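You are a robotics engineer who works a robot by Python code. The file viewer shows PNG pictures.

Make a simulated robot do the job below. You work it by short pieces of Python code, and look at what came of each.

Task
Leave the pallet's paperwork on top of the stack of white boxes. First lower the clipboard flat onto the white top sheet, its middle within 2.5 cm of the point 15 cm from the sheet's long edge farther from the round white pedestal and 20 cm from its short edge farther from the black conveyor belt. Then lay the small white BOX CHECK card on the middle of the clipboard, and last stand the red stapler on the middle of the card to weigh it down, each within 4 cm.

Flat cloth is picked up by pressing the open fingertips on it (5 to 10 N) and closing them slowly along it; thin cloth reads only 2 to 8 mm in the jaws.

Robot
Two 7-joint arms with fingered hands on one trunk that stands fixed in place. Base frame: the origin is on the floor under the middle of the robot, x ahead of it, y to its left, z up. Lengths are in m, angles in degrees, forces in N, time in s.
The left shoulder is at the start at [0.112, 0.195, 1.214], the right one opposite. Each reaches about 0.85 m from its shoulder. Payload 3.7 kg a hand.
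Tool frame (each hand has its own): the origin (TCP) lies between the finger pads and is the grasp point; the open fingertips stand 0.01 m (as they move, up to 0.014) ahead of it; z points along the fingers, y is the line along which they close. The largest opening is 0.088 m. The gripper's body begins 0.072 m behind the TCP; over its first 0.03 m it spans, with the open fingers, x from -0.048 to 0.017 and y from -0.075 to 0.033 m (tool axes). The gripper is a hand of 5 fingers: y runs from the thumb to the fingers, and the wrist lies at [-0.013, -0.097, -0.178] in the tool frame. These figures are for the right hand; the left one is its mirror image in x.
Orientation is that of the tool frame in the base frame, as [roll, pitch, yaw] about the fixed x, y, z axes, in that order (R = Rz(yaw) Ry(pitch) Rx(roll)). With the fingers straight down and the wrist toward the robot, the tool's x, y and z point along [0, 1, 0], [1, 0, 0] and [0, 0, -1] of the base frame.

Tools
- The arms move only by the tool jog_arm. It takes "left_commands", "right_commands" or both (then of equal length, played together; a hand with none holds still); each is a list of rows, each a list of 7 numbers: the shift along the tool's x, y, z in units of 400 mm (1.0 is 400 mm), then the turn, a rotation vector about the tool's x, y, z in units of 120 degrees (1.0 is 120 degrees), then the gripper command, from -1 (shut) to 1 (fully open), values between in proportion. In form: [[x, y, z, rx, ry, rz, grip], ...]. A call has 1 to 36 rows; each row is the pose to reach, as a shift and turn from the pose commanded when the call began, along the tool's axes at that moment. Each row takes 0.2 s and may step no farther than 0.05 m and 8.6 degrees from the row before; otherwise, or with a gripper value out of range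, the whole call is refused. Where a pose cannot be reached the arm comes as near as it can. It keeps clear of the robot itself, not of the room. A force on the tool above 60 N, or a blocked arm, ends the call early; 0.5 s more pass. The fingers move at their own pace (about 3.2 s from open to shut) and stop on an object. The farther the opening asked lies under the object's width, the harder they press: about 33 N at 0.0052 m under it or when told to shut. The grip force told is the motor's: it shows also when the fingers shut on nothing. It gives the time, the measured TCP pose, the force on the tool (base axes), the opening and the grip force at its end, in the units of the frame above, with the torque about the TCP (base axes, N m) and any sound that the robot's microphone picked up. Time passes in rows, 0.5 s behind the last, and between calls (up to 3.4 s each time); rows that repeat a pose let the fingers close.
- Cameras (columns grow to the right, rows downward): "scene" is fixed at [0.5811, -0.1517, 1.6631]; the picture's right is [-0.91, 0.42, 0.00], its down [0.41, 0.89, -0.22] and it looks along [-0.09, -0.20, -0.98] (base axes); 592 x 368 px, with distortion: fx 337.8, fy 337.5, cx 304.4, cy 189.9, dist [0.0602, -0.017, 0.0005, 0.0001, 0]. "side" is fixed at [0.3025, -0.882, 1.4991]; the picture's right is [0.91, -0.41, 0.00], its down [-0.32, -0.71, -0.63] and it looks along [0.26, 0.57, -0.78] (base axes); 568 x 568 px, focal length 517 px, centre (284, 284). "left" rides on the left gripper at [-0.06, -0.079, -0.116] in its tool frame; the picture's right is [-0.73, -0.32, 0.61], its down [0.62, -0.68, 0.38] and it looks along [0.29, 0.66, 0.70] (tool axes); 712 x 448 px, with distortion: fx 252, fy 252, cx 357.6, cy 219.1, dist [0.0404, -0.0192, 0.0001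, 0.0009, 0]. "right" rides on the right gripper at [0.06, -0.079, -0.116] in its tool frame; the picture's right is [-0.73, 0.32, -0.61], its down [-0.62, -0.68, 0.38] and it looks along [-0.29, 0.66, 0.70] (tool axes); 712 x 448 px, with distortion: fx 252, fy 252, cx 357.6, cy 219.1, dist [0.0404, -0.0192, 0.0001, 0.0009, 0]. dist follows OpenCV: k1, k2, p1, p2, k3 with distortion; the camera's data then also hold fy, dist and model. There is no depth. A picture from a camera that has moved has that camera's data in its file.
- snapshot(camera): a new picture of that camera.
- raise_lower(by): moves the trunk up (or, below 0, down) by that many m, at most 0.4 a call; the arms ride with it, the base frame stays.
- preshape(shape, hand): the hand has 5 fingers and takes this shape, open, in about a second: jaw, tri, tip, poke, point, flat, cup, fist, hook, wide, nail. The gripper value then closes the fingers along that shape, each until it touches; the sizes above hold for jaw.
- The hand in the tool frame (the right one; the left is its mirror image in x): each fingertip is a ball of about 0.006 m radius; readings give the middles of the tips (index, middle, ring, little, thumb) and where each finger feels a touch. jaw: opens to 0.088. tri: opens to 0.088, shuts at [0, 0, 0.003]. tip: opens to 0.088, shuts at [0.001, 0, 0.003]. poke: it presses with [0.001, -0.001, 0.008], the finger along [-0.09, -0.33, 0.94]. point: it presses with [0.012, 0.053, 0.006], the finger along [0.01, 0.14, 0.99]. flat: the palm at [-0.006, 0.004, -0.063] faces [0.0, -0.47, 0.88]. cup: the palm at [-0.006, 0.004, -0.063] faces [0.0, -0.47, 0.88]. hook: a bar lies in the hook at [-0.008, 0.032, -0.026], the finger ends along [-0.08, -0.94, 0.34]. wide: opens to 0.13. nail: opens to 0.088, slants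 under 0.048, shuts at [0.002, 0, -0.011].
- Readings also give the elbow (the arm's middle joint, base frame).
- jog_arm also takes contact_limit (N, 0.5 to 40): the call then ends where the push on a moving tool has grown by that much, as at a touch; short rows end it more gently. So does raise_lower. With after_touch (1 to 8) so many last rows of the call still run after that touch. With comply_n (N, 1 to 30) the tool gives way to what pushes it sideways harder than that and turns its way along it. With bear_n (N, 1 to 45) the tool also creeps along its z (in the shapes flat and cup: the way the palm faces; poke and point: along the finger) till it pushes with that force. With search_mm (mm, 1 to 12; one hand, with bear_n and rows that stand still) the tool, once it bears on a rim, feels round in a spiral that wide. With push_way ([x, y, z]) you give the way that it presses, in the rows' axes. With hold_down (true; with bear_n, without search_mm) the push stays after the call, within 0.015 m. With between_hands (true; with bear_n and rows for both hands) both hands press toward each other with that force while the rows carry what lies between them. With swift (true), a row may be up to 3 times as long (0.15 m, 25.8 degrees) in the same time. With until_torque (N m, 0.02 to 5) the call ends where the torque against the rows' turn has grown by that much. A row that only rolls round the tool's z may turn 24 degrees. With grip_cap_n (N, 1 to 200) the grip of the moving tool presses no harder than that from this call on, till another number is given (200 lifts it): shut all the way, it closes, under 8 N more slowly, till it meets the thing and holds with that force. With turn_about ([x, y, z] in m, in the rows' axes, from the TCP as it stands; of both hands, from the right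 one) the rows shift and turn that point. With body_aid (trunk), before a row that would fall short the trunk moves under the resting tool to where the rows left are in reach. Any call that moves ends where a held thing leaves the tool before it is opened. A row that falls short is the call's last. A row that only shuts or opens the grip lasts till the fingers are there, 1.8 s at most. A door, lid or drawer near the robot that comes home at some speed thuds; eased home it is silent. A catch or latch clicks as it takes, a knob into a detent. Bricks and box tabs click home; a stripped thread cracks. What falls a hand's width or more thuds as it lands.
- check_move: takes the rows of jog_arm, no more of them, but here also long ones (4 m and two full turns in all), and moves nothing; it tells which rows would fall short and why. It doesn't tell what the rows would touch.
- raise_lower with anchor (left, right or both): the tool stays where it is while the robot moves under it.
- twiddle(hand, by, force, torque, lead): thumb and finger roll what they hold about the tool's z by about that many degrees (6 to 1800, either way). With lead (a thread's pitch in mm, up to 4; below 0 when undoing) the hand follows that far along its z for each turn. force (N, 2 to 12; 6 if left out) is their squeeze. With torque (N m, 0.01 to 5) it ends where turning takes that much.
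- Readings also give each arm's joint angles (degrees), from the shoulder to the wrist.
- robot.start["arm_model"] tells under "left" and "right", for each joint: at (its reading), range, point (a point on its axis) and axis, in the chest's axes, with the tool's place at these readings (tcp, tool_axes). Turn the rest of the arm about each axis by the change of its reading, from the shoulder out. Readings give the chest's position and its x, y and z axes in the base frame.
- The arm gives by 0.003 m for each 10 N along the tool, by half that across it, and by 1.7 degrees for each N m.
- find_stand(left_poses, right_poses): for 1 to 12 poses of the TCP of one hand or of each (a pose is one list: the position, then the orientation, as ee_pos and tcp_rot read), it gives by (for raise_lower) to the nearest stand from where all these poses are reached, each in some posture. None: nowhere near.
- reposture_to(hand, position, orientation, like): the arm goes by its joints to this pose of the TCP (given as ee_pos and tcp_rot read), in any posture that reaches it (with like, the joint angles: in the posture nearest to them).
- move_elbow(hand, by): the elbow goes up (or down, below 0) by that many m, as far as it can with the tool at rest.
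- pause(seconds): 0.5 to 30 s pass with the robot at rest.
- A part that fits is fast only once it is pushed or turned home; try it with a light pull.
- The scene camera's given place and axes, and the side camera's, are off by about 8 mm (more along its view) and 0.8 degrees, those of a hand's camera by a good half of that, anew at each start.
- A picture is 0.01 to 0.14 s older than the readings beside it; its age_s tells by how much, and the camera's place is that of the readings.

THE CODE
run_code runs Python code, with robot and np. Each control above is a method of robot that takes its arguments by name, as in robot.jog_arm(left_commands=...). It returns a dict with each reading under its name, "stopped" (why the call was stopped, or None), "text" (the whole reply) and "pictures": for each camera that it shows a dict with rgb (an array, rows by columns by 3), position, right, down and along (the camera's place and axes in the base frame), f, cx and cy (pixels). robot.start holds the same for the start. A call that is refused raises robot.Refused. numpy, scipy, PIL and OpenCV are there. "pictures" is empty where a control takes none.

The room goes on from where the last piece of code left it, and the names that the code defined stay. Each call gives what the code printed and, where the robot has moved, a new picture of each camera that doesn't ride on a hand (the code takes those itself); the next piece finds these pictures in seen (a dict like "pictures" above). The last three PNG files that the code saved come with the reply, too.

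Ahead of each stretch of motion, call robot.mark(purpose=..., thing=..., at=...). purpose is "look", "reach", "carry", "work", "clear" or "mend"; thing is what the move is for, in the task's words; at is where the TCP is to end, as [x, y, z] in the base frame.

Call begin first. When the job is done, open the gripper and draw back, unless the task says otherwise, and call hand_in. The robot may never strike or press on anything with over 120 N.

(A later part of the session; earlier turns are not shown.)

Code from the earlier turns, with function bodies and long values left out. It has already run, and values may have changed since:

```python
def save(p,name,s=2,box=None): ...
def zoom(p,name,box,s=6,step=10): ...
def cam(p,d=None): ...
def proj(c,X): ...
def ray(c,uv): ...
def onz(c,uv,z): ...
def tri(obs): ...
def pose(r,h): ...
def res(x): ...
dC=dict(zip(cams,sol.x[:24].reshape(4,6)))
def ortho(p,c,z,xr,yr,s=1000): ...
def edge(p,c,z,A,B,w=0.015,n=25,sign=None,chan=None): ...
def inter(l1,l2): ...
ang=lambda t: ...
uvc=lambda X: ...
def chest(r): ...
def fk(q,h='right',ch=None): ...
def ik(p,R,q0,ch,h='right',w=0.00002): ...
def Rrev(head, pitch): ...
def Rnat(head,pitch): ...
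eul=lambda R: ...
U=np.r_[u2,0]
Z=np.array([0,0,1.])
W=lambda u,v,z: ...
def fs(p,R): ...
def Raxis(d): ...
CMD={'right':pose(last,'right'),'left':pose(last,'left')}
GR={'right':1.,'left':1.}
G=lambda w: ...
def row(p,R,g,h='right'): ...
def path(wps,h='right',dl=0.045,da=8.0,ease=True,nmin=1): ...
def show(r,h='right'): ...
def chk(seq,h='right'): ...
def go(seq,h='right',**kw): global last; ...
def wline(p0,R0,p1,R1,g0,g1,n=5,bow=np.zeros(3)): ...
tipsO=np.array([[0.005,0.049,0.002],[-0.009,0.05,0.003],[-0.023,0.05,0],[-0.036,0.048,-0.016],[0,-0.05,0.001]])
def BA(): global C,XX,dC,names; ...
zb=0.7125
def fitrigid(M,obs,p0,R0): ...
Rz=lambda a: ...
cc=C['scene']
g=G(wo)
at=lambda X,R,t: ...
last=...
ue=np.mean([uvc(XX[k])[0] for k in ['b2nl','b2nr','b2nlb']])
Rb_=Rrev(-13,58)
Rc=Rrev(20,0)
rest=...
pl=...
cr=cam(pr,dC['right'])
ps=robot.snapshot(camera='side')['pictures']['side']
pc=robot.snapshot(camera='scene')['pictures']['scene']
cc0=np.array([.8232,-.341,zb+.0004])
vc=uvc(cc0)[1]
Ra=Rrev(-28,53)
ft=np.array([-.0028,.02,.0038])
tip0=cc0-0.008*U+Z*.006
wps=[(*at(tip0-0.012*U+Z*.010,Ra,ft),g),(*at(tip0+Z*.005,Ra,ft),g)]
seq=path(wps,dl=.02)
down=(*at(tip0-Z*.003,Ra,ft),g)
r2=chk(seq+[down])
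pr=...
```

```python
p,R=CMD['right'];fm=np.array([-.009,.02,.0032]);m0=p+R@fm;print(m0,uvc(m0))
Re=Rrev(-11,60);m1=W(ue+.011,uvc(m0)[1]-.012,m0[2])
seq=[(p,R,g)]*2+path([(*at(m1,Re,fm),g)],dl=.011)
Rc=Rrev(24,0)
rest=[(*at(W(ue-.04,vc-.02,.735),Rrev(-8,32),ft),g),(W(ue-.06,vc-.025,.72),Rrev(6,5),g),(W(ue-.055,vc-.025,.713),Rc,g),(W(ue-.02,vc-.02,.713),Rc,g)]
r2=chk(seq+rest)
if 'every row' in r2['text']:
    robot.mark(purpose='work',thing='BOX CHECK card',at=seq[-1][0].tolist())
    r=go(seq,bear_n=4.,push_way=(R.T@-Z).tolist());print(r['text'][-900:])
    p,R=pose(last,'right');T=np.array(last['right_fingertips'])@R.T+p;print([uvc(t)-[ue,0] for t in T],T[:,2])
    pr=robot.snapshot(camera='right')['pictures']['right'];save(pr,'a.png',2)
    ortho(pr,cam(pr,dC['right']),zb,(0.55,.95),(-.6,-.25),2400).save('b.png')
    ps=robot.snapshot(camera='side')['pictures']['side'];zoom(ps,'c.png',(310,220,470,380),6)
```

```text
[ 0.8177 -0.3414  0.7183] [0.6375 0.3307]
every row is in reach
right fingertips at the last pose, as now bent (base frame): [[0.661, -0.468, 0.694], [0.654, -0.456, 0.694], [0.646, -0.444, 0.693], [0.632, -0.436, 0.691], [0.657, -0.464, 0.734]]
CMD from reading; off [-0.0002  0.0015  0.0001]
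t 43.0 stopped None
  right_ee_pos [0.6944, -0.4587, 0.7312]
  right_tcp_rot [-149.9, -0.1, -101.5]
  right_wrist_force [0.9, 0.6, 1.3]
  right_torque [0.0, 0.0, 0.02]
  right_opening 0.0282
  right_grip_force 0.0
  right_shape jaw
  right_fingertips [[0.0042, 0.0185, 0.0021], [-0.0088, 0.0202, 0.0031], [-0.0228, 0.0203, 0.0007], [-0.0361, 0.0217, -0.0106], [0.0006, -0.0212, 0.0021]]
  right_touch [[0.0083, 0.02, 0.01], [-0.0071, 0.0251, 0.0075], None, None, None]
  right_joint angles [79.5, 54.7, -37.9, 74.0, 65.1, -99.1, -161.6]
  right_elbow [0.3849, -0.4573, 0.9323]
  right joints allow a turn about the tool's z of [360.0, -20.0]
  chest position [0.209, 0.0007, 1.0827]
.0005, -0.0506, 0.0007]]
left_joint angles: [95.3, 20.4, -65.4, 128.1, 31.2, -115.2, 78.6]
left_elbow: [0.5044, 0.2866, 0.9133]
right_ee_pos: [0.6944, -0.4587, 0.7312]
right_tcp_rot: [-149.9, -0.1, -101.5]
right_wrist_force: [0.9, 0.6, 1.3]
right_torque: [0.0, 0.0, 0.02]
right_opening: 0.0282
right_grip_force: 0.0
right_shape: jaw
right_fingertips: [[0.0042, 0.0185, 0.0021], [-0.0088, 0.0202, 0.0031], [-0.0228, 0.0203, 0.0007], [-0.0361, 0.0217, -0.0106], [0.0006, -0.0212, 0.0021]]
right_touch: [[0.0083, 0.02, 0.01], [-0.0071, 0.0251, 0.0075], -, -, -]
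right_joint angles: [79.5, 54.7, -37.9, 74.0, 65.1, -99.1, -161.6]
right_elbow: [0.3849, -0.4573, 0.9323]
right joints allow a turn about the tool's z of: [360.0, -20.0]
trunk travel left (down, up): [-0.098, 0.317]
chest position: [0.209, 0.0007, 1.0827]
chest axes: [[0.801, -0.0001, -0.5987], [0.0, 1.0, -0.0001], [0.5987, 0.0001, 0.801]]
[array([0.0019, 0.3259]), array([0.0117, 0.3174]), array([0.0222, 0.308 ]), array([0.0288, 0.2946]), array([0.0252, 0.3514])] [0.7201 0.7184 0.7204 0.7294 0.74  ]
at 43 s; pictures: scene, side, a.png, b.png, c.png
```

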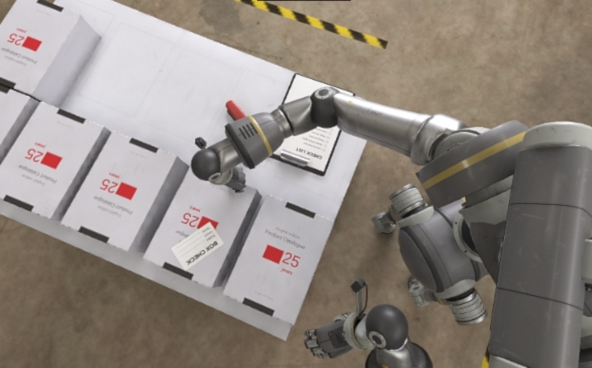

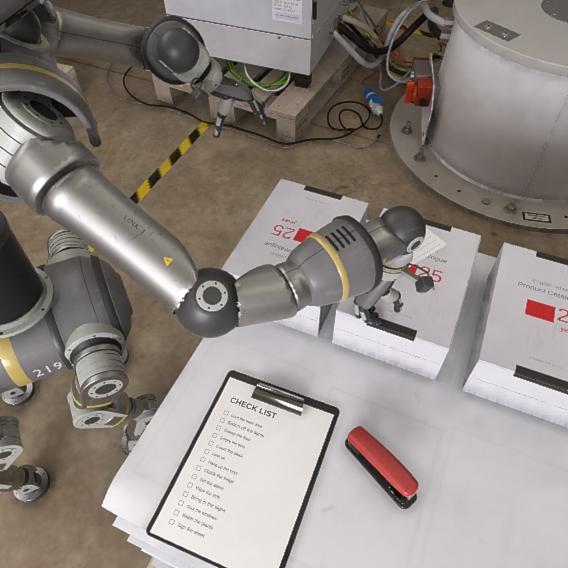

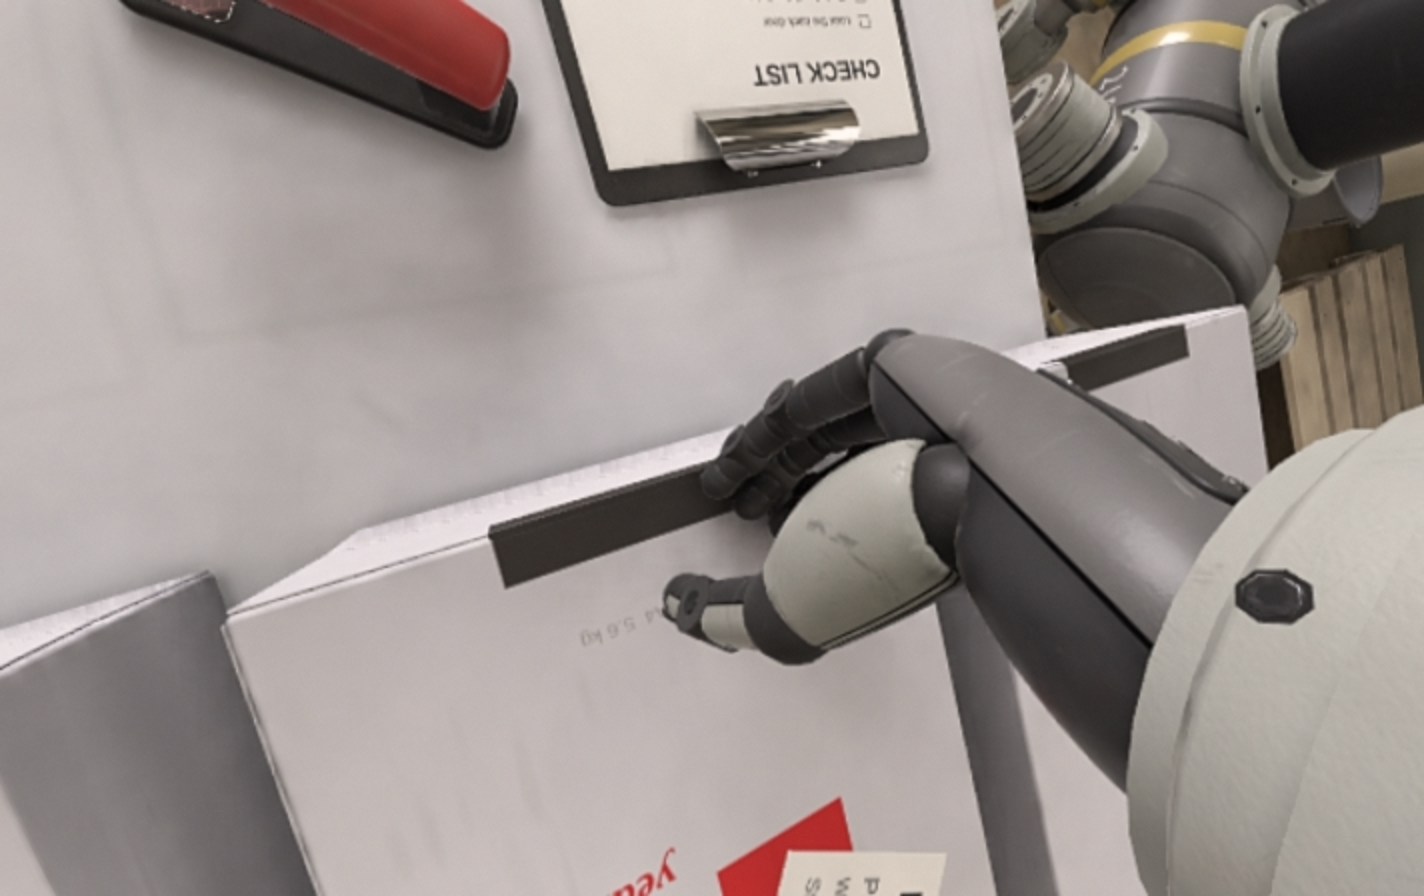

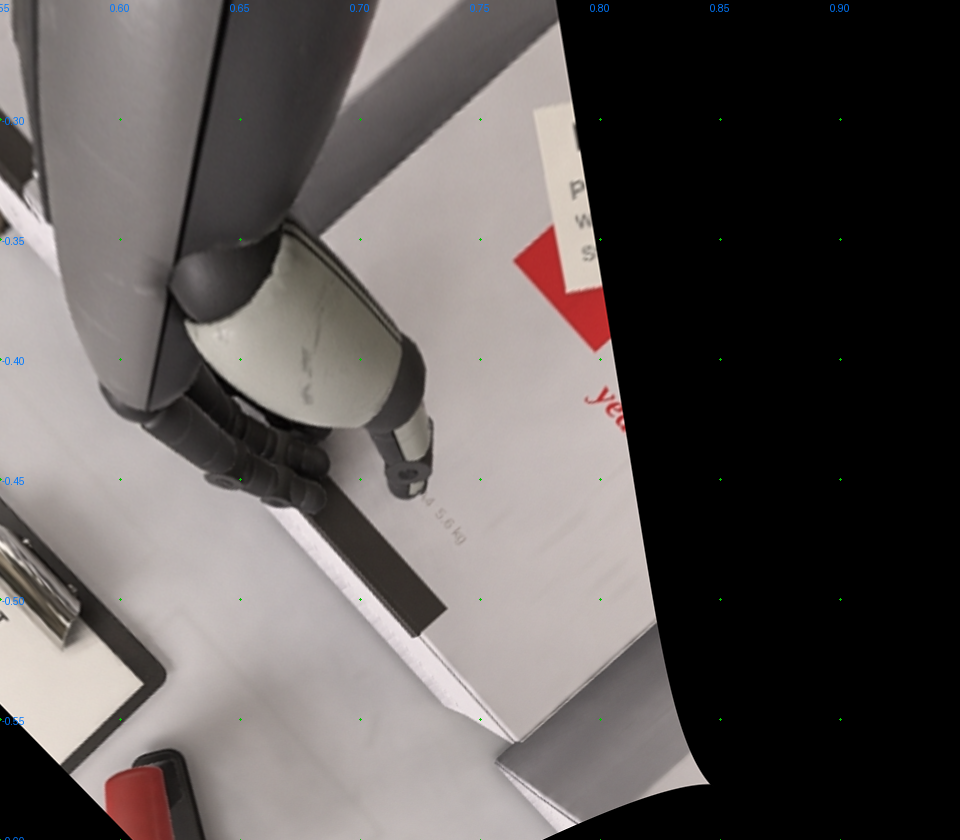

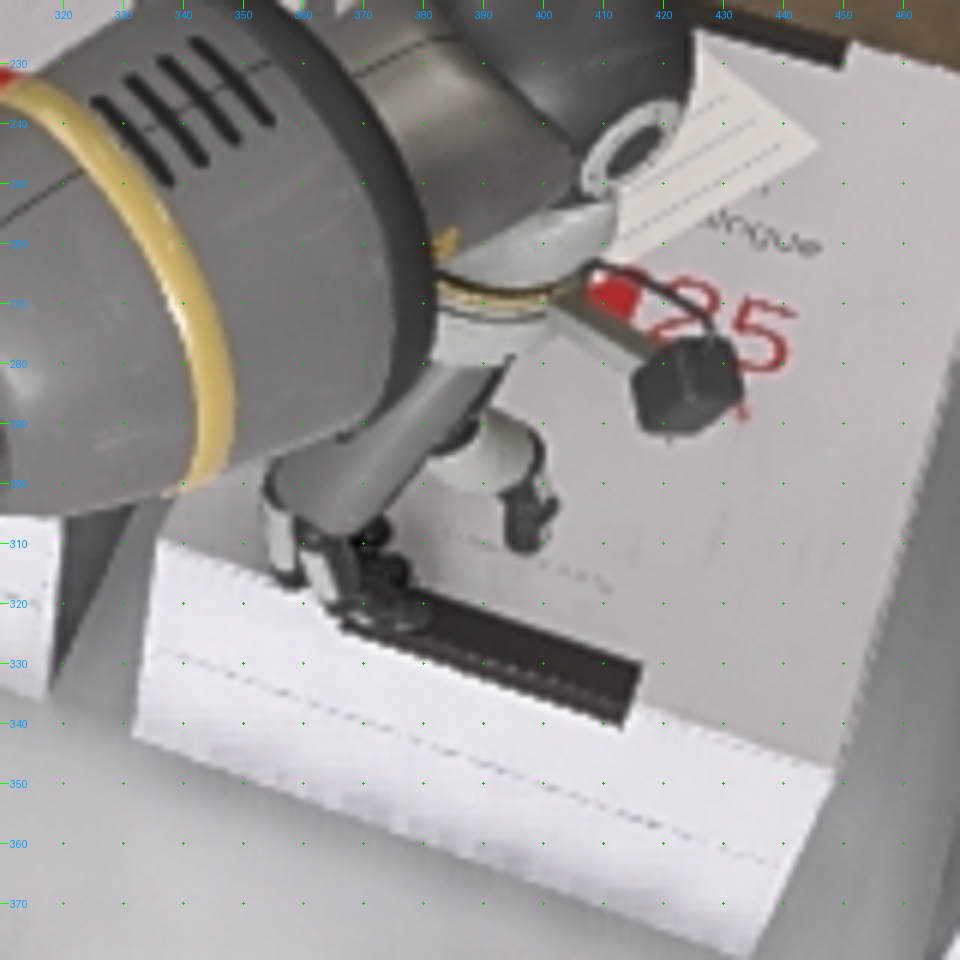

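```python
pc=robot.snapshot(camera='scene')['pictures']['scene']
cc0=np.array([.841,-.3225,zb+.0004])
g7=G(.072);Rd=Rnat(10,90)
p,R=CMD['right']
tcp0=cc0+Rd@np.array([.003,.004,0])+Z*.0088
w1=(p+Z*.018+U*.004,Rrev(-15,61),g)
mid=wline(w1[0],w1[1],tcp0+Z*.022,Rd,g,g7,7,bow=Z*.012)
seq=path([w1]+mid+[(tcp0+Z*.006,Rd,g7)],dl=.03)
for s in seq:
    w_=(s[2]+1)*.044/2+.006;tt=tipsO.copy();tt[:,1]=np.sign(tt[:,1])*w_
    print(s[0],(tt@s[1].T+s[0])[:,2].min().round(3))
Re=Rnat(20,90);pe=W(ue+.026,.33,tcp0[2]);Rc=Rnat(15,24)
r2=chk(seq+[(tcp0,Rd,g7),(pe,Re,g7),(W(ue-.04,.31,.745),Rnat(17,60),g7),(W(ue-.055,.30,.713),Rc,g7),(W(ue-.02,.31,.713),Rc,g7),(W(ue-.02,.31,.79),Rnat(15,30),g7),(np.array([.345,-.55,.68]),Rnat(-40,42),g7),(np.array([.32,-.52,.625]),Rnat(-40,65),g7)])
ortho(pc,cc,zb,(0.58,1.02),(-.6,-.17),2200).save('b.png')
```

```text
[ 0.6965 -0.4572  0.7457] 0.733
[ 0.6998 -0.4485  0.7499] 0.737
[ 0.702  -0.435   0.7502] 0.738
[ 0.7048 -0.4213  0.7505] 0.738
[ 0.7092 -0.4093  0.751 ] 0.738
[ 0.7148 -0.3975  0.7515] 0.739
[ 0.721  -0.3863  0.752 ] 0.739
[ 0.7282 -0.3756  0.7525] 0.74
[ 0.7362 -0.3656  0.753 ] 0.741
[ 0.7446 -0.3565  0.7533] 0.742
[ 0.7537 -0.3482  0.7536] 0.743
[ 0.7633 -0.3407  0.7537] 0.744
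[ 0.7729 -0.3346  0.7537] 0.745
[ 0.7828 -0.3291  0.7535] 0.746
[ 0.7927 -0.3247  0.753 ] 0.746
[ 0.8024 -0.3217  0.7524] 0.746
[ 0.812  -0.3191  0.7514] 0.746
[ 0.821  -0.3179  0.75  ] 0.746
[ 0.8307 -0.3181  0.7487] 0.745
[ 0.8403 -0.3186  0.7471] 0.744
[ 0.8444 -0.3189  0.7425] 0.739
[ 0.8444 -0.3189  0.7277] 0.725
right hand would fall short: row 29, 30 (row 29: joint 7 at its end (1 is at the shoulder); short by 0.152 m and 142.0 degrees; another posture of the arm reaches the last pose; with body_aid the robot looks for a place from which the rows are in reach)
right fingertips at the last pose, as now bent (base frame): [[0.338, -0.531, 0.63], [0.33, -0.542, 0.631], [0.32, -0.552, 0.633], [0.31, -0.561, 0.643], [0.307, -0.511, 0.614]]
at 43 s; pictures: scene, side, b.png
```

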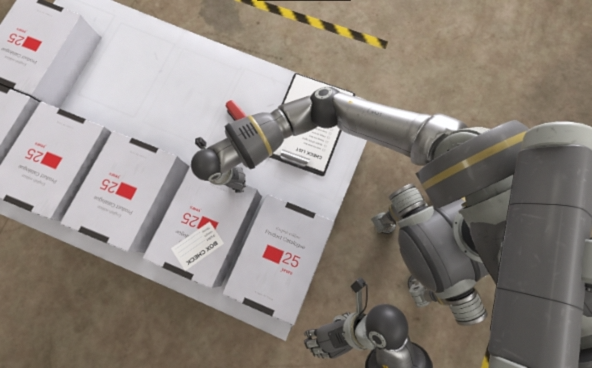

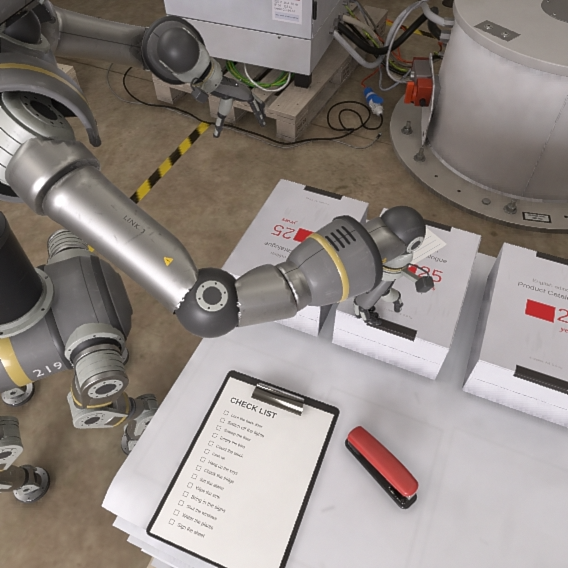

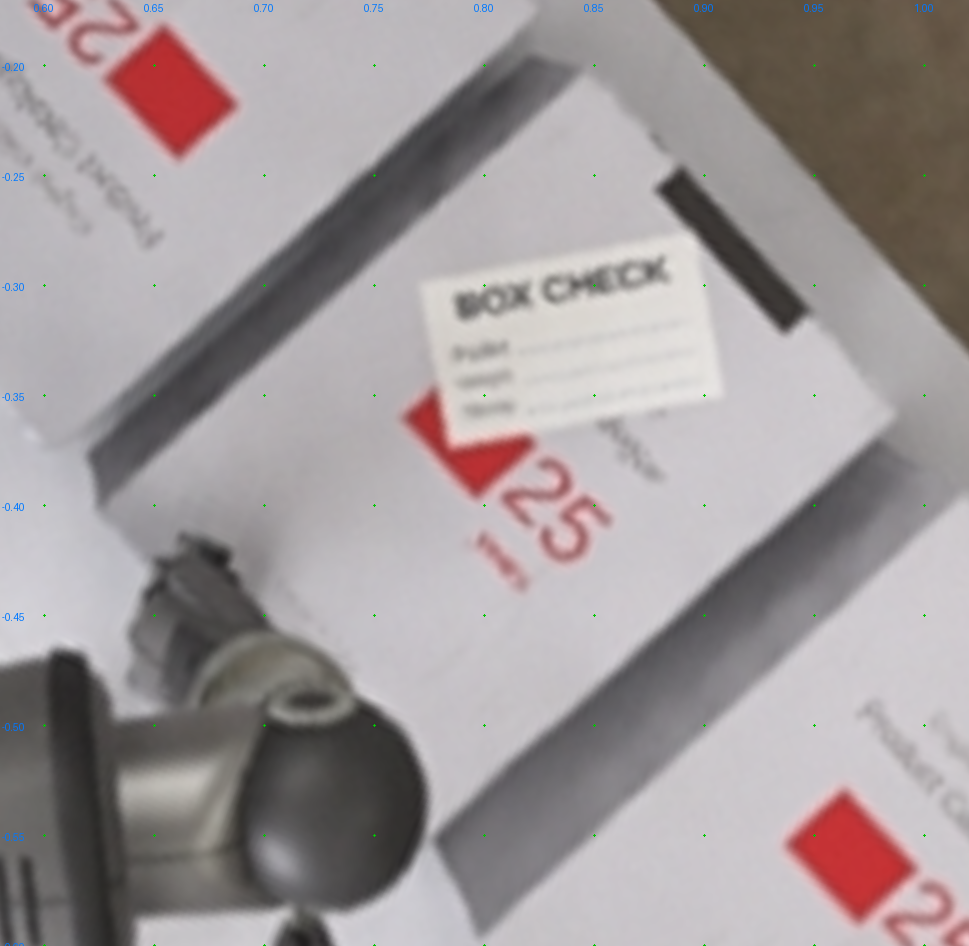

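```python
def sim(seq,q=None,every=1):
    q=np.array(last['right_joint angles']) if q is None else q
    for i,s in enumerate(seq):
        q,e=ik(s[0],s[1],q,chest(last))
        if i%every==0 or i==len(seq)-1:
            pts=fk(q,ch=chest(last))[2];print('  ',s[0],np.round(q),round(e,4),pts[3],pts[5])
    return q
for hd in [20,0,-15]:
  for hp in [-40,-10]:
    rest=[(tcp0,Rd,g7),(pe,Re,g7),(W(ue-.02,.32,.745),Rnat((20+hd)/2,75),g7),(W(ue-.04,.31,.745),Rnat(hd,55),g7),(W(ue-.055,.30,.713),Rc,g7),(W(ue-.02,.31,.713),Rc,g7),(W(ue-.02,.31,.79),Rnat(15,30),g7),(np.array([.345,-.55,.68]),Rnat(hp,42),g7),(np.array([.32,-.53,.625]),Rnat(hp,65),g7)]
    print(hd,hp);chk(seq+rest)
  if hd!=0: sim(seq[::3]+rest)
```

```text
20 -40
right hand would fall short: row 30, 31 (row 30: joint 7 at its end (1 is at the shoulder); short by 0.152 m and 142.0 degrees; another posture of the arm reaches the last pose; with body_aid the robot looks for a place from which the rows are in reach)
right fingertips at the last pose, as now bent (base frame): [[0.338, -0.541, 0.63], [0.33, -0.552, 0.631], [0.32, -0.562, 0.633], [0.31, -0.571, 0.643], [0.307, -0.521, 0.614]]
20 -10
every row is in reach
right fingertips at the last pose, as now bent (base frame): [[0.34, -0.531, 0.63], [0.338, -0.545, 0.631], [0.335, -0.559, 0.633], [0.33, -0.571, 0.643], [0.303, -0.53, 0.614]]
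   [ 0.6965 -0.4572  0.7457] [  81.   54.  -38.   74.   65. -102. -159.] 0.0 [ 0.3883 -0.4538  0.9381] [ 0.6967 -0.4442  0.9482]
   [ 0.7048 -0.4213  0.7505] [  81.   50.  -33.   74.   69. -102. -135.] 0.0 [ 0.3992 -0.4397  0.9255] [ 0.7064 -0.4299  0.9532]
   [ 0.721  -0.3863  0.752 ] [  79.   46.  -28.   73.   70.  -98. -112.] 0.0 [ 0.4084 -0.4236  0.9113] [ 0.7142 -0.4154  0.9526]
   [ 0.7446 -0.3565  0.7533] [ 79.  41. -24.  73.  68. -92. -90.] 0.0 [ 0.4177 -0.4059  0.8982] [ 0.722  -0.4009  0.9499]
   [ 0.7729 -0.3346  0.7537] [ 79.  37. -20.  72.  63. -85. -69.] 0.0 [ 0.4267 -0.3872  0.887 ] [ 0.7299 -0.3864  0.945 ]
   [ 0.8024 -0.3217  0.7524] [ 78.  33. -17.  70.  55. -78. -47.] 0.0 [ 0.4352 -0.368   0.8776] [ 0.7379 -0.372   0.938 ]
   [ 0.8307 -0.3181  0.7487] [ 79.  29. -14.  68.  44. -72. -25.] 0.0 [ 0.4442 -0.3478  0.8706] [ 0.7471 -0.358   0.9291]
   [ 0.8444 -0.3189  0.7277] [ 78.  26. -13.  65.  35. -67. -11.] 0.0 [ 0.4461 -0.3321  0.8615] [ 0.7512 -0.348   0.9054]
   [ 0.8444 -0.3189  0.7217] [ 78.  25. -13.  64.  35. -66. -11.] 0.0 [ 0.4455 -0.331   0.8602] [ 0.7512 -0.348   0.8994]
   [ 0.6996 -0.4467  0.7217] [ 52.  41.   8.  83.  57. -73. -31.] 0.0 [ 0.3193 -0.417   0.8402] [ 0.6128 -0.4917  0.8994]
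   [ 0.6587 -0.4701  0.745 ] [ 38.  37.  27.  92.  68. -69. -42.] 0.0 [ 0.259  -0.407   0.8153] [ 0.5318 -0.5296  0.8916]
   [ 0.6372 -0.476   0.745 ] [ 34.  26.  41.  91.  83. -65. -63.] 0.0 [ 0.2349 -0.3588  0.7801] [ 0.4711 -0.5498  0.8351]
   [ 0.6193 -0.4786  0.713 ] [ 42.  11.  57.  73. 107. -75. -99.] 0.0 [ 0.2685 -0.2843  0.7519] [ 0.4276 -0.543   0.6969]
   [ 0.652  -0.4627  0.713 ] [  45.   10.   55.   72.  105.  -72. -100.] 0.0 [ 0.2875 -0.2775  0.7532] [ 0.4603 -0.527   0.6968]
   [ 0.652  -0.4627  0.79  ] [ 42.  12.  52.  91.  95. -66. -78.] 0.0 [ 0.2732 -0.2849  0.7528] [ 0.4598 -0.5271  0.795 ]
   [ 0.345 -0.55   0.68 ] [ 17.  -0.  82.  93. 105. -72. -89.] 0.0 [ 0.1143 -0.2229  0.7568] [ 0.1489 -0.5281  0.727 ]
   [ 0.32  -0.53   0.625] [ 11.  -2.  76.  99.  84. -68. -76.] 0.0 [ 0.0858 -0.2146  0.7677] [ 0.1574 -0.5141  0.7452]
0 -40
right hand would fall short: row 30, 31 (row 30: joint 5 at its end (1 is at the shoulder); short by 0.072 m and 67.0 degrees; another posture of the arm reaches the last pose; with body_aid the robot looks for a place from which the rows are in reach)
right fingertips at the last pose, as now bent (base frame): [[0.338, -0.541, 0.63], [0.33, -0.552, 0.631], [0.32, -0.562, 0.633], [0.31, -0.571, 0.643], [0.307, -0.521, 0.614]]
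0 -10
every row is in reach
right fingertips at the last pose, as now bent (base frame): [[0.34, -0.531, 0.63], [0.338, -0.545, 0.631], [0.335, -0.559, 0.633], [0.33, -0.571, 0.643], [0.303, -0.53, 0.614]]
-15 -40
right hand would fall short: row 26, 27, 28, 29, 30 (row 26: joint 3, 7 at its end (1 is at the shoulder); short by 0.006 m and 89.0 degrees; another posture of the arm reaches the last pose; with body_aid the robot looks for a place from which the rows are in reach)
right fingertips at the last pose, as now bent (base frame): [[0.338, -0.541, 0.63], [0.33, -0.552, 0.631], [0.32, -0.562, 0.633], [0.31, -0.571, 0.643], [0.307, -0.521, 0.614]]
-15 -10
right hand would fall short: row 26, 27, 28, 29, 30, 31 (row 26: joint 3, 7 at its end (1 is at the shoulder); short by 0.006 m and 89.0 degrees; another posture of the arm reaches the last pose; with body_aid the robot looks for a place from which the rows are in reach)
right fingertips at the last pose, as now bent (base frame): [[0.34, -0.531, 0.63], [0.338, -0.545, 0.631], [0.335, -0.559, 0.633], [0.33, -0.571, 0.643], [0.303, -0.53, 0.614]]
   [ 0.6965 -0.4572  0.7457] [  81.   54.  -38.   74.   65. -102. -159.] 0.0 [ 0.3883 -0.4538  0.9381] [ 0.6967 -0.4442  0.9482]
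   [ 0.7048 -0.4213  0.7505] [  81.   50.  -33.   74.   69. -102. -135.] 0.0 [ 0.3992 -0.4397  0.9255] [ 0.7064 -0.4299  0.9532]
   [ 0.721  -0.3863  0.752 ] [  79.   46.  -28.   73.   70.  -98. -112.] 0.0 [ 0.4084 -0.4236  0.9113] [ 0.7142 -0.4154  0.9526]
   [ 0.7446 -0.3565  0.7533] [ 79.  41. -24.  73.  68. -92. -90.] 0.0 [ 0.4177 -0.4059  0.8982] [ 0.722  -0.4009  0.9499]
   [ 0.7729 -0.3346  0.7537] [ 79.  37. -20.  72.  63. -85. -69.] 0.0 [ 0.4267 -0.3872  0.887 ] [ 0.7299 -0.3864  0.945 ]
   [ 0.8024 -0.3217  0.7524] [ 78.  33. -17.  70.  55. -78. -47.] 0.0 [ 0.4352 -0.368   0.8776] [ 0.7379 -0.372   0.938 ]
   [ 0.8307 -0.3181  0.7487] [ 79.  29. -14.  68.  44. -72. -25.] 0.0 [ 0.4442 -0.3478  0.8706] [ 0.7471 -0.358   0.9291]
   [ 0.8444 -0.3189  0.7277] [ 78.  26. -13.  65.  35. -67. -11.] 0.0 [ 0.4461 -0.3321  0.8615] [ 0.7512 -0.348   0.9054]
   [ 0.8444 -0.3189  0.7217] [ 78.  25. -13.  64.  35. -66. -11.] 0.0 [ 0.4455 -0.331   0.8602] [ 0.7512 -0.348   0.8994]
   [ 0.6996 -0.4467  0.7217] [ 52.  41.   8.  83.  57. -73. -31.] 0.0 [ 0.3193 -0.417   0.8402] [ 0.6128 -0.4917  0.8994]
   [ 0.6587 -0.4701  0.745 ] [ 36.  32.  28. 101.  49. -64. -21.] 0.0 [ 0.247  -0.3816  0.7949] [ 0.5198 -0.4887  0.8916]
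   [ 0.6372 -0.476   0.745 ] [ 29.  12.  37. 111.  38. -42. -22.] 0.0 [ 0.2074 -0.2839  0.7493] [ 0.4588 -0.4412  0.835 ]
   [ 0.6193 -0.4786  0.713 ] [ 47.   8.  65.  73.  98. -81. -97.] 0.0 [ 0.2955 -0.2697  0.7529] [ 0.4276 -0.543   0.6969]
   [ 0.652  -0.4627  0.713 ] [ 50.   7.  63.  72.  96. -78. -98.] 0.0 [ 0.3132 -0.2621  0.7557] [ 0.4603 -0.527   0.6968]
   [ 0.652  -0.4627  0.79  ] [ 49.   7.  60.  91.  87. -75. -78.] 0.0 [ 0.3089 -0.261   0.7543] [ 0.4598 -0.5271  0.795 ]
   [ 0.345 -0.55   0.68 ] [ 24.  -1.  90.  93.  97. -80. -87.] 0.0 [ 0.1519 -0.2201  0.7457] [ 0.1489 -0.5281  0.727 ]
   [ 0.32  -0.53   0.625] [ 19.  -3.  84.  99.  77. -77. -78.] 0.0 [ 0.1262 -0.207   0.7518] [ 0.1574 -0.5141  0.7452]
at 43 s; pictures: scene, side
```

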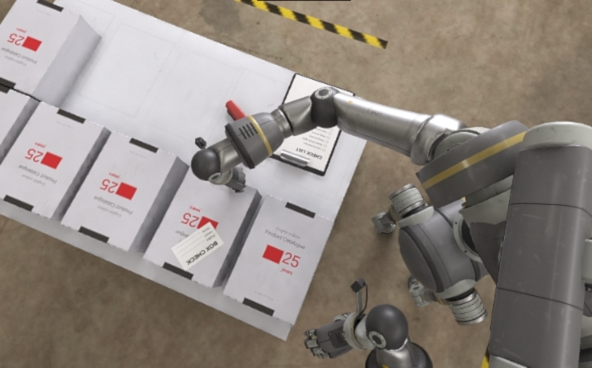

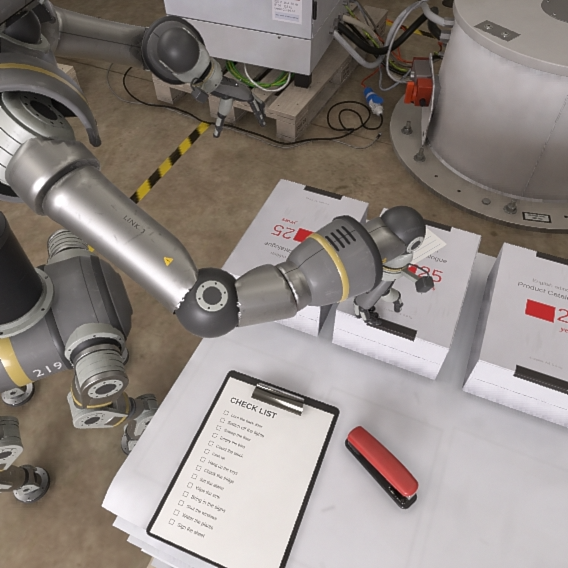

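```python
robot.mark(purpose='mend',thing='BOX CHECK card',at=tcp0.tolist())
r=go(seq)
r=go(path([(tcp0-Z*.003,Rd,g7)],dl=.002,ease=False),contact_limit=4.)
p,R=pose(last,'right');T=np.array(last['right_fingertips'])@R.T+p;print(T)
pr=robot.snapshot(camera='right')['pictures']['right'];save(pr,'a.png',2)
ortho(pr,cam(pr,dC['right']),zb,(0.58,1.02),(-.6,-.17),2200).save('b.png')
```

```text
t 47.7 stopped None
  right_ee_pos [0.8441, -0.3213, 0.7271]
  right_tcp_rot [-179.7, 0.0, 100.1]
  right_wrist_force [0.1, -0.1, 0.5]
  right_torque [-0.02, -0.01, 0.01]
  right_opening 0.0722
  right_grip_force 0.0
  right_shape jaw
  right_fingertips [[0.0047, 0.0412, 0.0031], [-0.0088, 0.0424, 0.0037], [-0.0229, 0.0417, 0.0], [-0.0356, 0.041, -0.0123], [0.0005, -0.0424, 0.0031]]
  right_joint angles [78.1, 26.3, -13.7, 64.8, 36.0, -66.6, -10.6]
  right_elbow [0.4482, -0.3352, 0.862]
  right joints allow a turn about the tool's z of [100.0, -50.0]
  chest position [0.2093, 0.0005, 1.0826]
CMD from reading; off [0.001  0.0002 0.0039]
t 49.4 stopped stopped in row 5 (right hand): the force on the tool changed by as much as was asked; the commanded pose now lies on the row's line, as far along as the tool got
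  right_ee_pos [0.8454, -0.3187, 0.7226]
  right_tcp_rot [179.7, 0.1, 100.3]
  right_wrist_force [0.4, 0.8, 1.4]
  right_torque [0.02, -0.07, 0.05]
  right_opening 0.0721
  right_grip_force 0.1
  right_shape jaw
  right_fingertips [[0.0047, 0.0412, 0.0031], [-0.0087, 0.0418, 0.0031], [-0.0229, 0.0417, 0.0], [-0.0356, 0.041, -0.0123], [0.0005, -0.0424, 0.0031]]
  right_touch [None, [-0.0063, 0.0428, 0.0109], None, None, None]
  right_joint angles [77.7, 26.1, -13.7, 64.4, 36.0, -65.4, -11.0]
  right_elbow [0.4448, -0.3328, 0.8613]
  right joints allow a turn about the tool's z of [100.0, -40.0]
  chest position [0.209, 0.0006, 1.0827]
[[ 0.8851 -0.3067  0.7197]
 [ 0.8881 -0.3198  0.7197]
 [ 0.8905 -0.3338  0.7229]
 [ 0.892  -0.3464  0.7352]
 [ 0.8036 -0.3258  0.7193]]
at 49 s; pictures: scene, side, a.png, b.png
```

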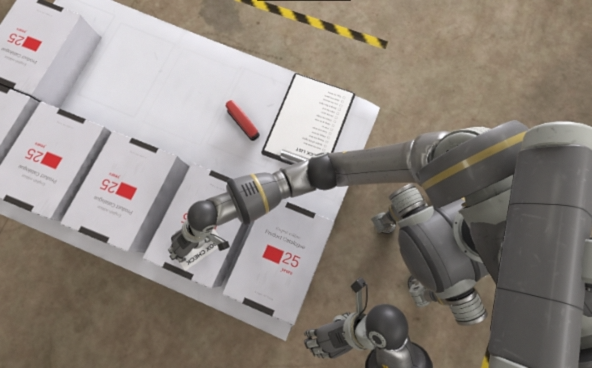

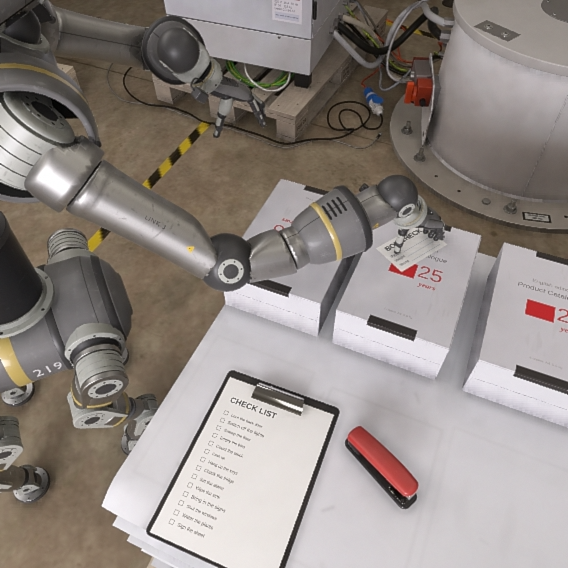

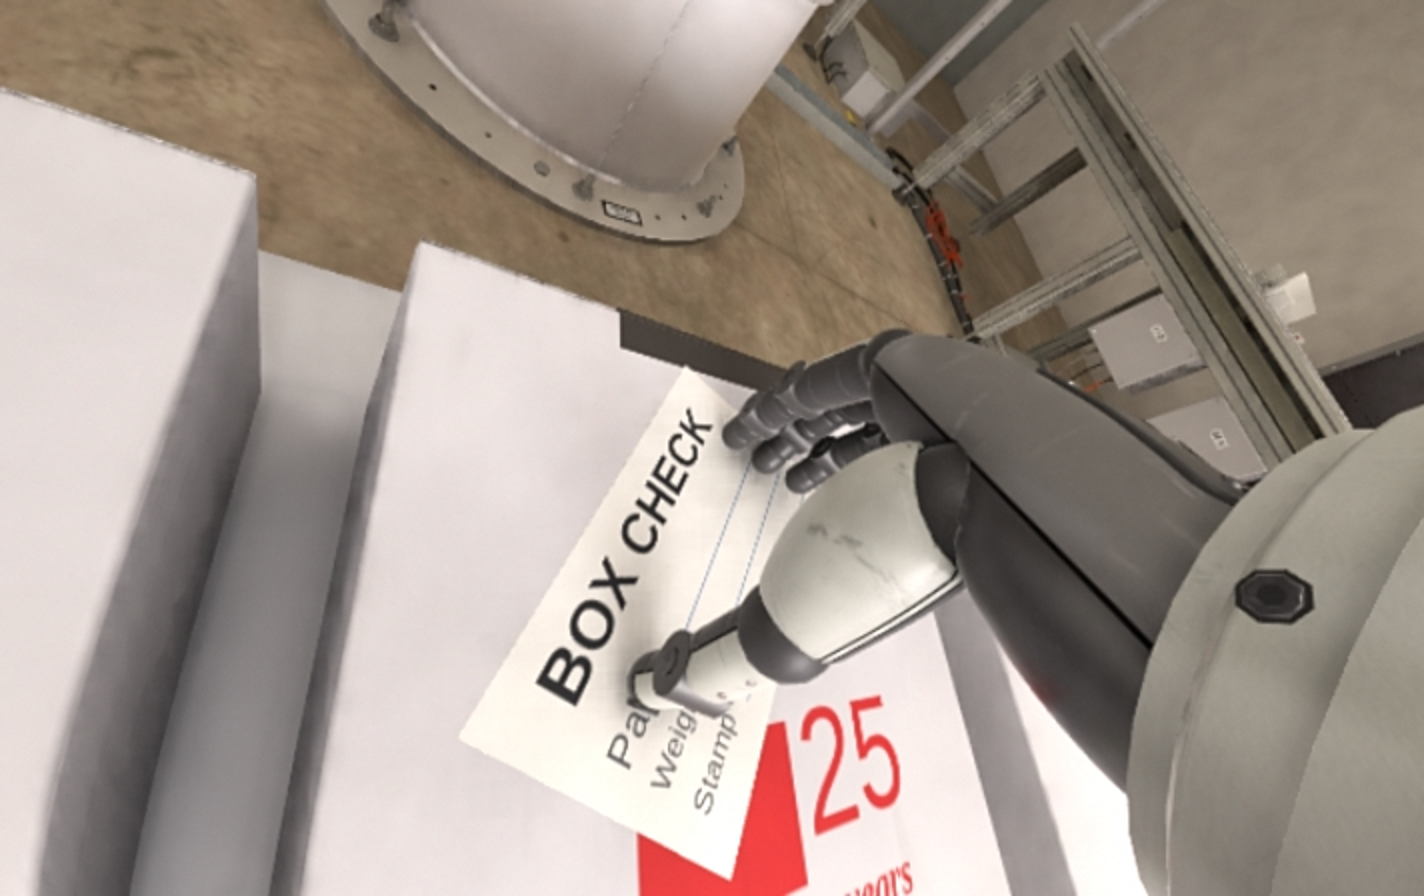

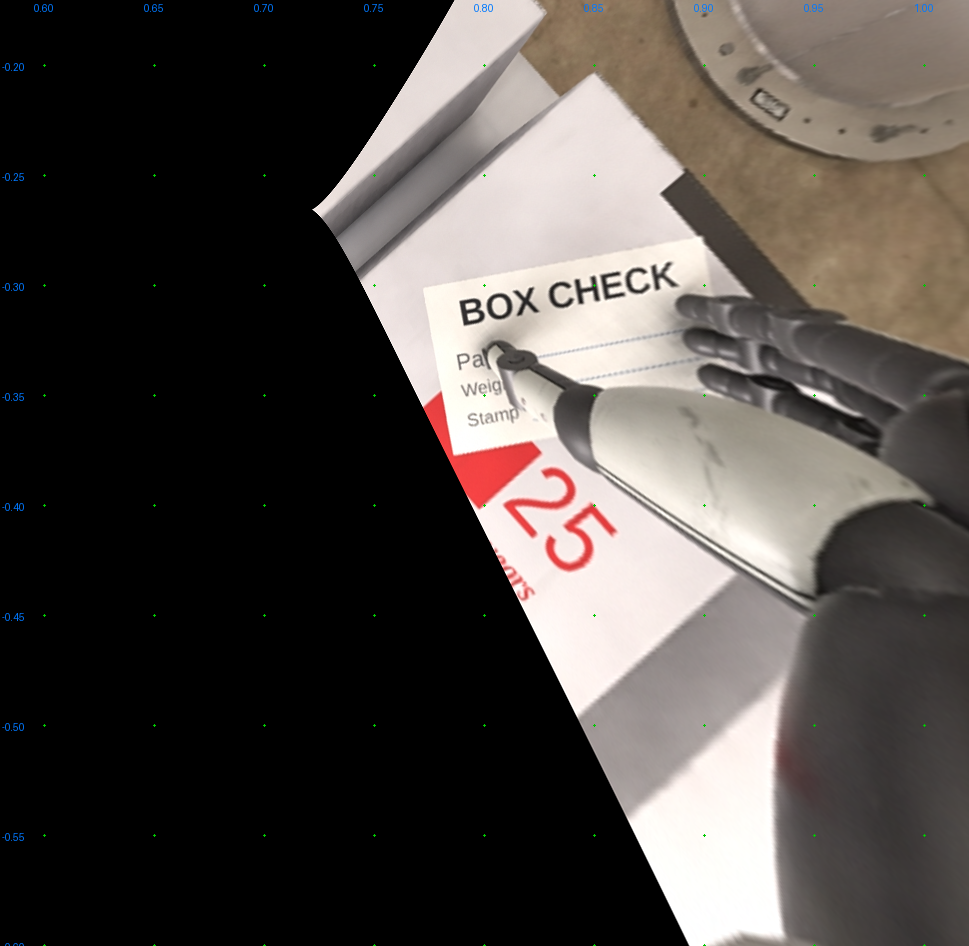

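```python
p,R=CMD['right'];pd0=p.copy();print(uvc(p))
pe=W(ue+.028,.33,p[2])
robot.mark(purpose='work',thing='BOX CHECK card',at=pe.tolist())
seq=[(p,R,g7)]*3+path([(p+(pe-p)*.2,Rnat(12,90),g7)],dl=.008)
r=go(seq,bear_n=6.,hold_down=True)
pr=robot.snapshot(camera='right')['pictures']['right'];save(pr,'a.png',2)
```

```text
[0.6732 0.3324]
CMD from reading; off [-0.0001 -0.0004 -0.0013]
t 51.7 stopped None
  right_ee_pos [0.8164, -0.3444, 0.7213]
  right_tcp_rot [179.6, 0.0, 101.8]
  right_wrist_force [2.2, 1.7, 6.2]
  right_still pressing with 6
  right_torque [0.03, -0.31, 0.05]
  right_opening 0.0729
  right_grip_force 0.2
  right_shape jaw
  right_fingertips [[0.0047, 0.0412, 0.0031], [-0.0092, 0.0427, 0.0028], [-0.0229, 0.0417, 0.0], [-0.0364, 0.0426, -0.013], [0.0005, -0.0424, 0.0031]]
  right_touch [None, [-0.0076, 0.0442, 0.0103], None, None, None]
  right_joint angles [72.7, 30.2, -11.1, 70.3, 40.1, -67.0, -13.3]
  right_elbow [0.42, -0.3567, 0.851]
  right joints allow a turn about the tool's z of [120.0, -50.0]
  chest position [0.2086, 0.0004, 1.0829]
at 52 s; pictures: scene, side, a.png
```

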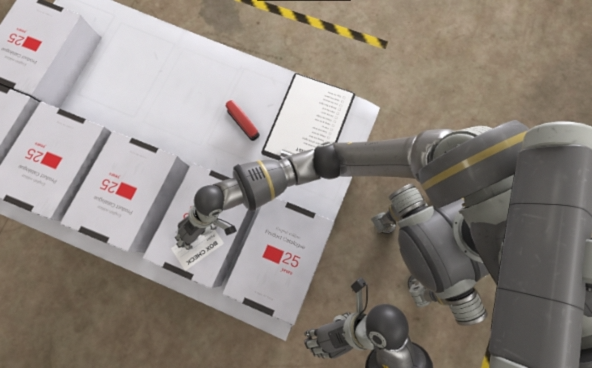

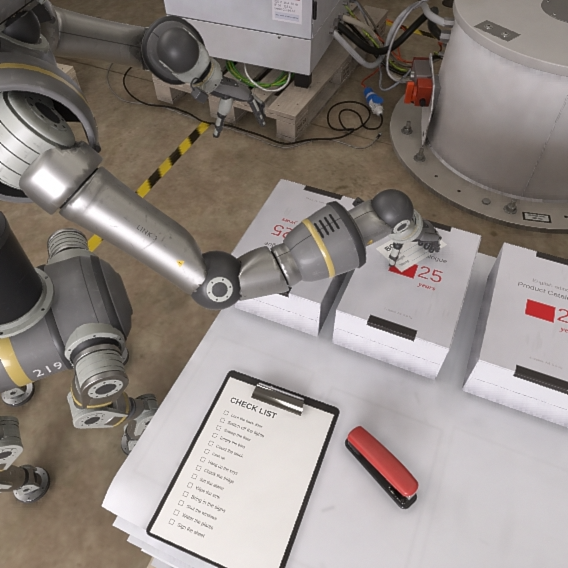

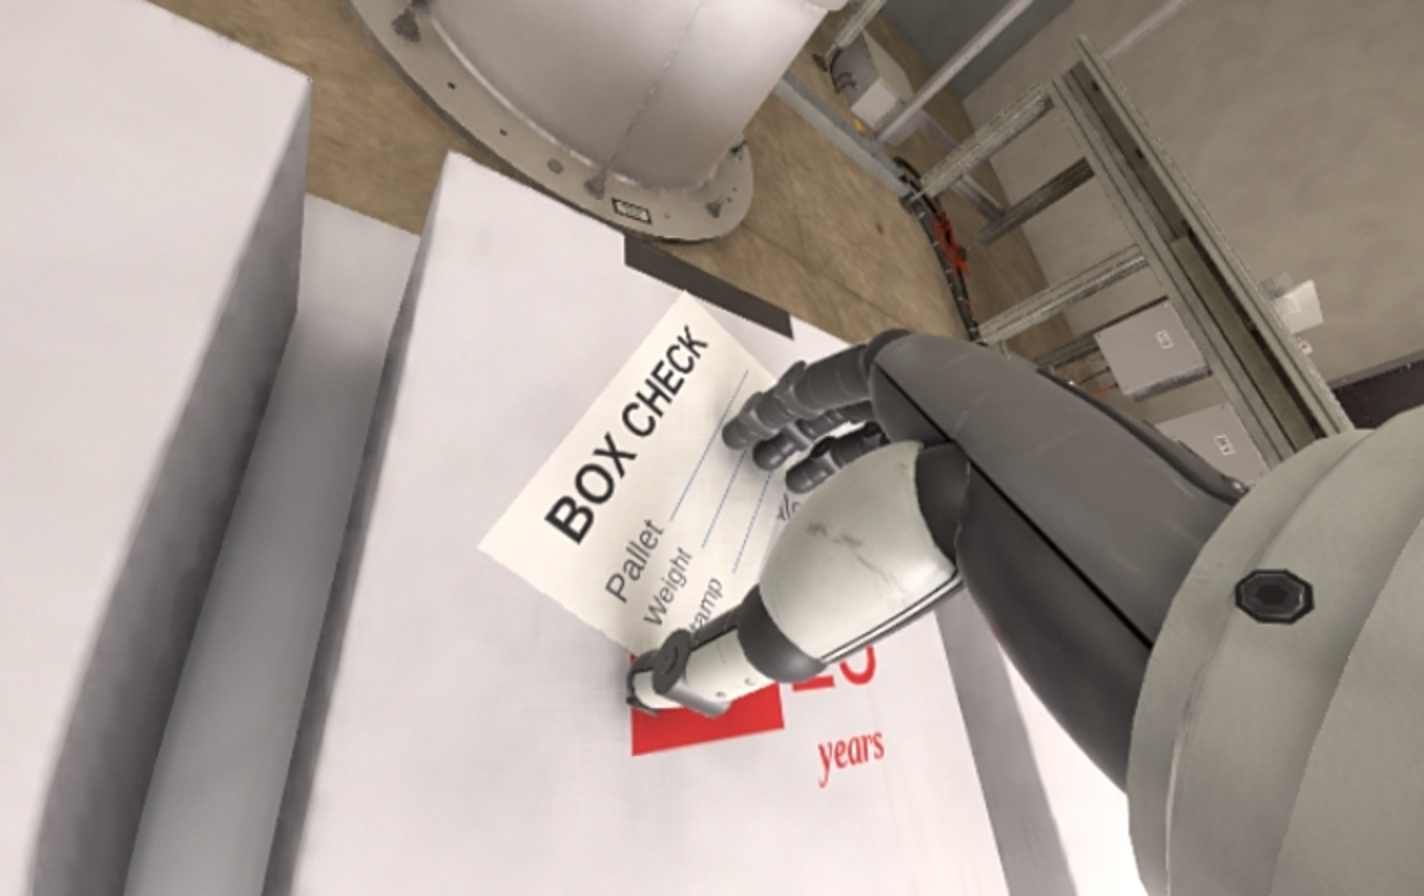

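```python
p,R=CMD['right'];Rf=Rnat(14,90)
pf=cc0-Rf@np.array([-.008,.089,0]);pf[2]=.734
robot.mark(purpose='mend',thing='BOX CHECK card',at=[float(pf[0]),float(pf[1]),.703])
r=go(path([(p+Z*.009+(pf-p)*.08,R,g7),(pf,Rf,1.)],dl=.02))
r=robot.preshape(shape='flat',hand='right');last=r;show(r);GR['right']=1.
p,R=pose(last,'right');T=np.array(last['right_fingertips'])@R.T+p;print(T)
pr=robot.snapshot(camera='right')['pictures']['right'];save(pr,'a.png',2)
```

```text
t 53.1 stopped None
  right_ee_pos [0.7513, -0.3368, 0.7323]
  right_tcp_rot [-179.7, -0.1, 104.1]
  right_wrist_force [-1.3, -0.2, -0.1]
  right_torque [0.01, -0.01, 0.04]
  right_opening 0.0834
  right_grip_force 0.0
  right_shape jaw
  right_fingertips [[0.0056, 0.0497, 0.0018], [-0.0088, 0.0491, 0.0041], [-0.0243, 0.0502, -0.0003], [-0.0354, 0.0477, -0.0159], [0.0002, -0.0503, 0.0008]]
  right_joint angles [60.8, 35.3, -7.2, 89.3, 42.8, -72.9, -8.1]
  right_elbow [0.3628, -0.3844, 0.8323]
  right joints allow a turn about the tool's z of [170.0, -100.0]
  chest position [0.209, -0.0001, 1.0827]
t 54.0 stopped None
  right_ee_pos [0.7516, -0.3367, 0.732]
  right_tcp_rot [-179.7, -0.2, 104.1]
  right_wrist_force [0.2, 0.1, -0.4]
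  right_torque [-0.01, 0.02, -0.01]
  right_opening 0.0
  right_grip_force 0.0
  right_shape flat
  right_fingertips [[0.0086, 0.0781, -0.0173], [-0.009, 0.0861, -0.013], [-0.0268, 0.0781, -0.0164], [-0.0441, 0.0621, -0.0276], [0.0397, 0.043, -0.0364]]
  right_joint angles [60.9, 35.3, -7.3, 89.2, 42.8, -72.9, -8.2]
  right_elbow [0.3629, -0.3856, 0.8317]
  chest position [0.2091, -0.0, 1.0827]
[[ 0.8254 -0.3094  0.7489]
 [ 0.8374 -0.3245  0.7445]
 [ 0.834  -0.3437  0.7479]
 [ 0.8227 -0.3644  0.7591]
 [ 0.7838 -0.2878  0.7683]]
at 54 s; pictures: scene, side, a.png
```

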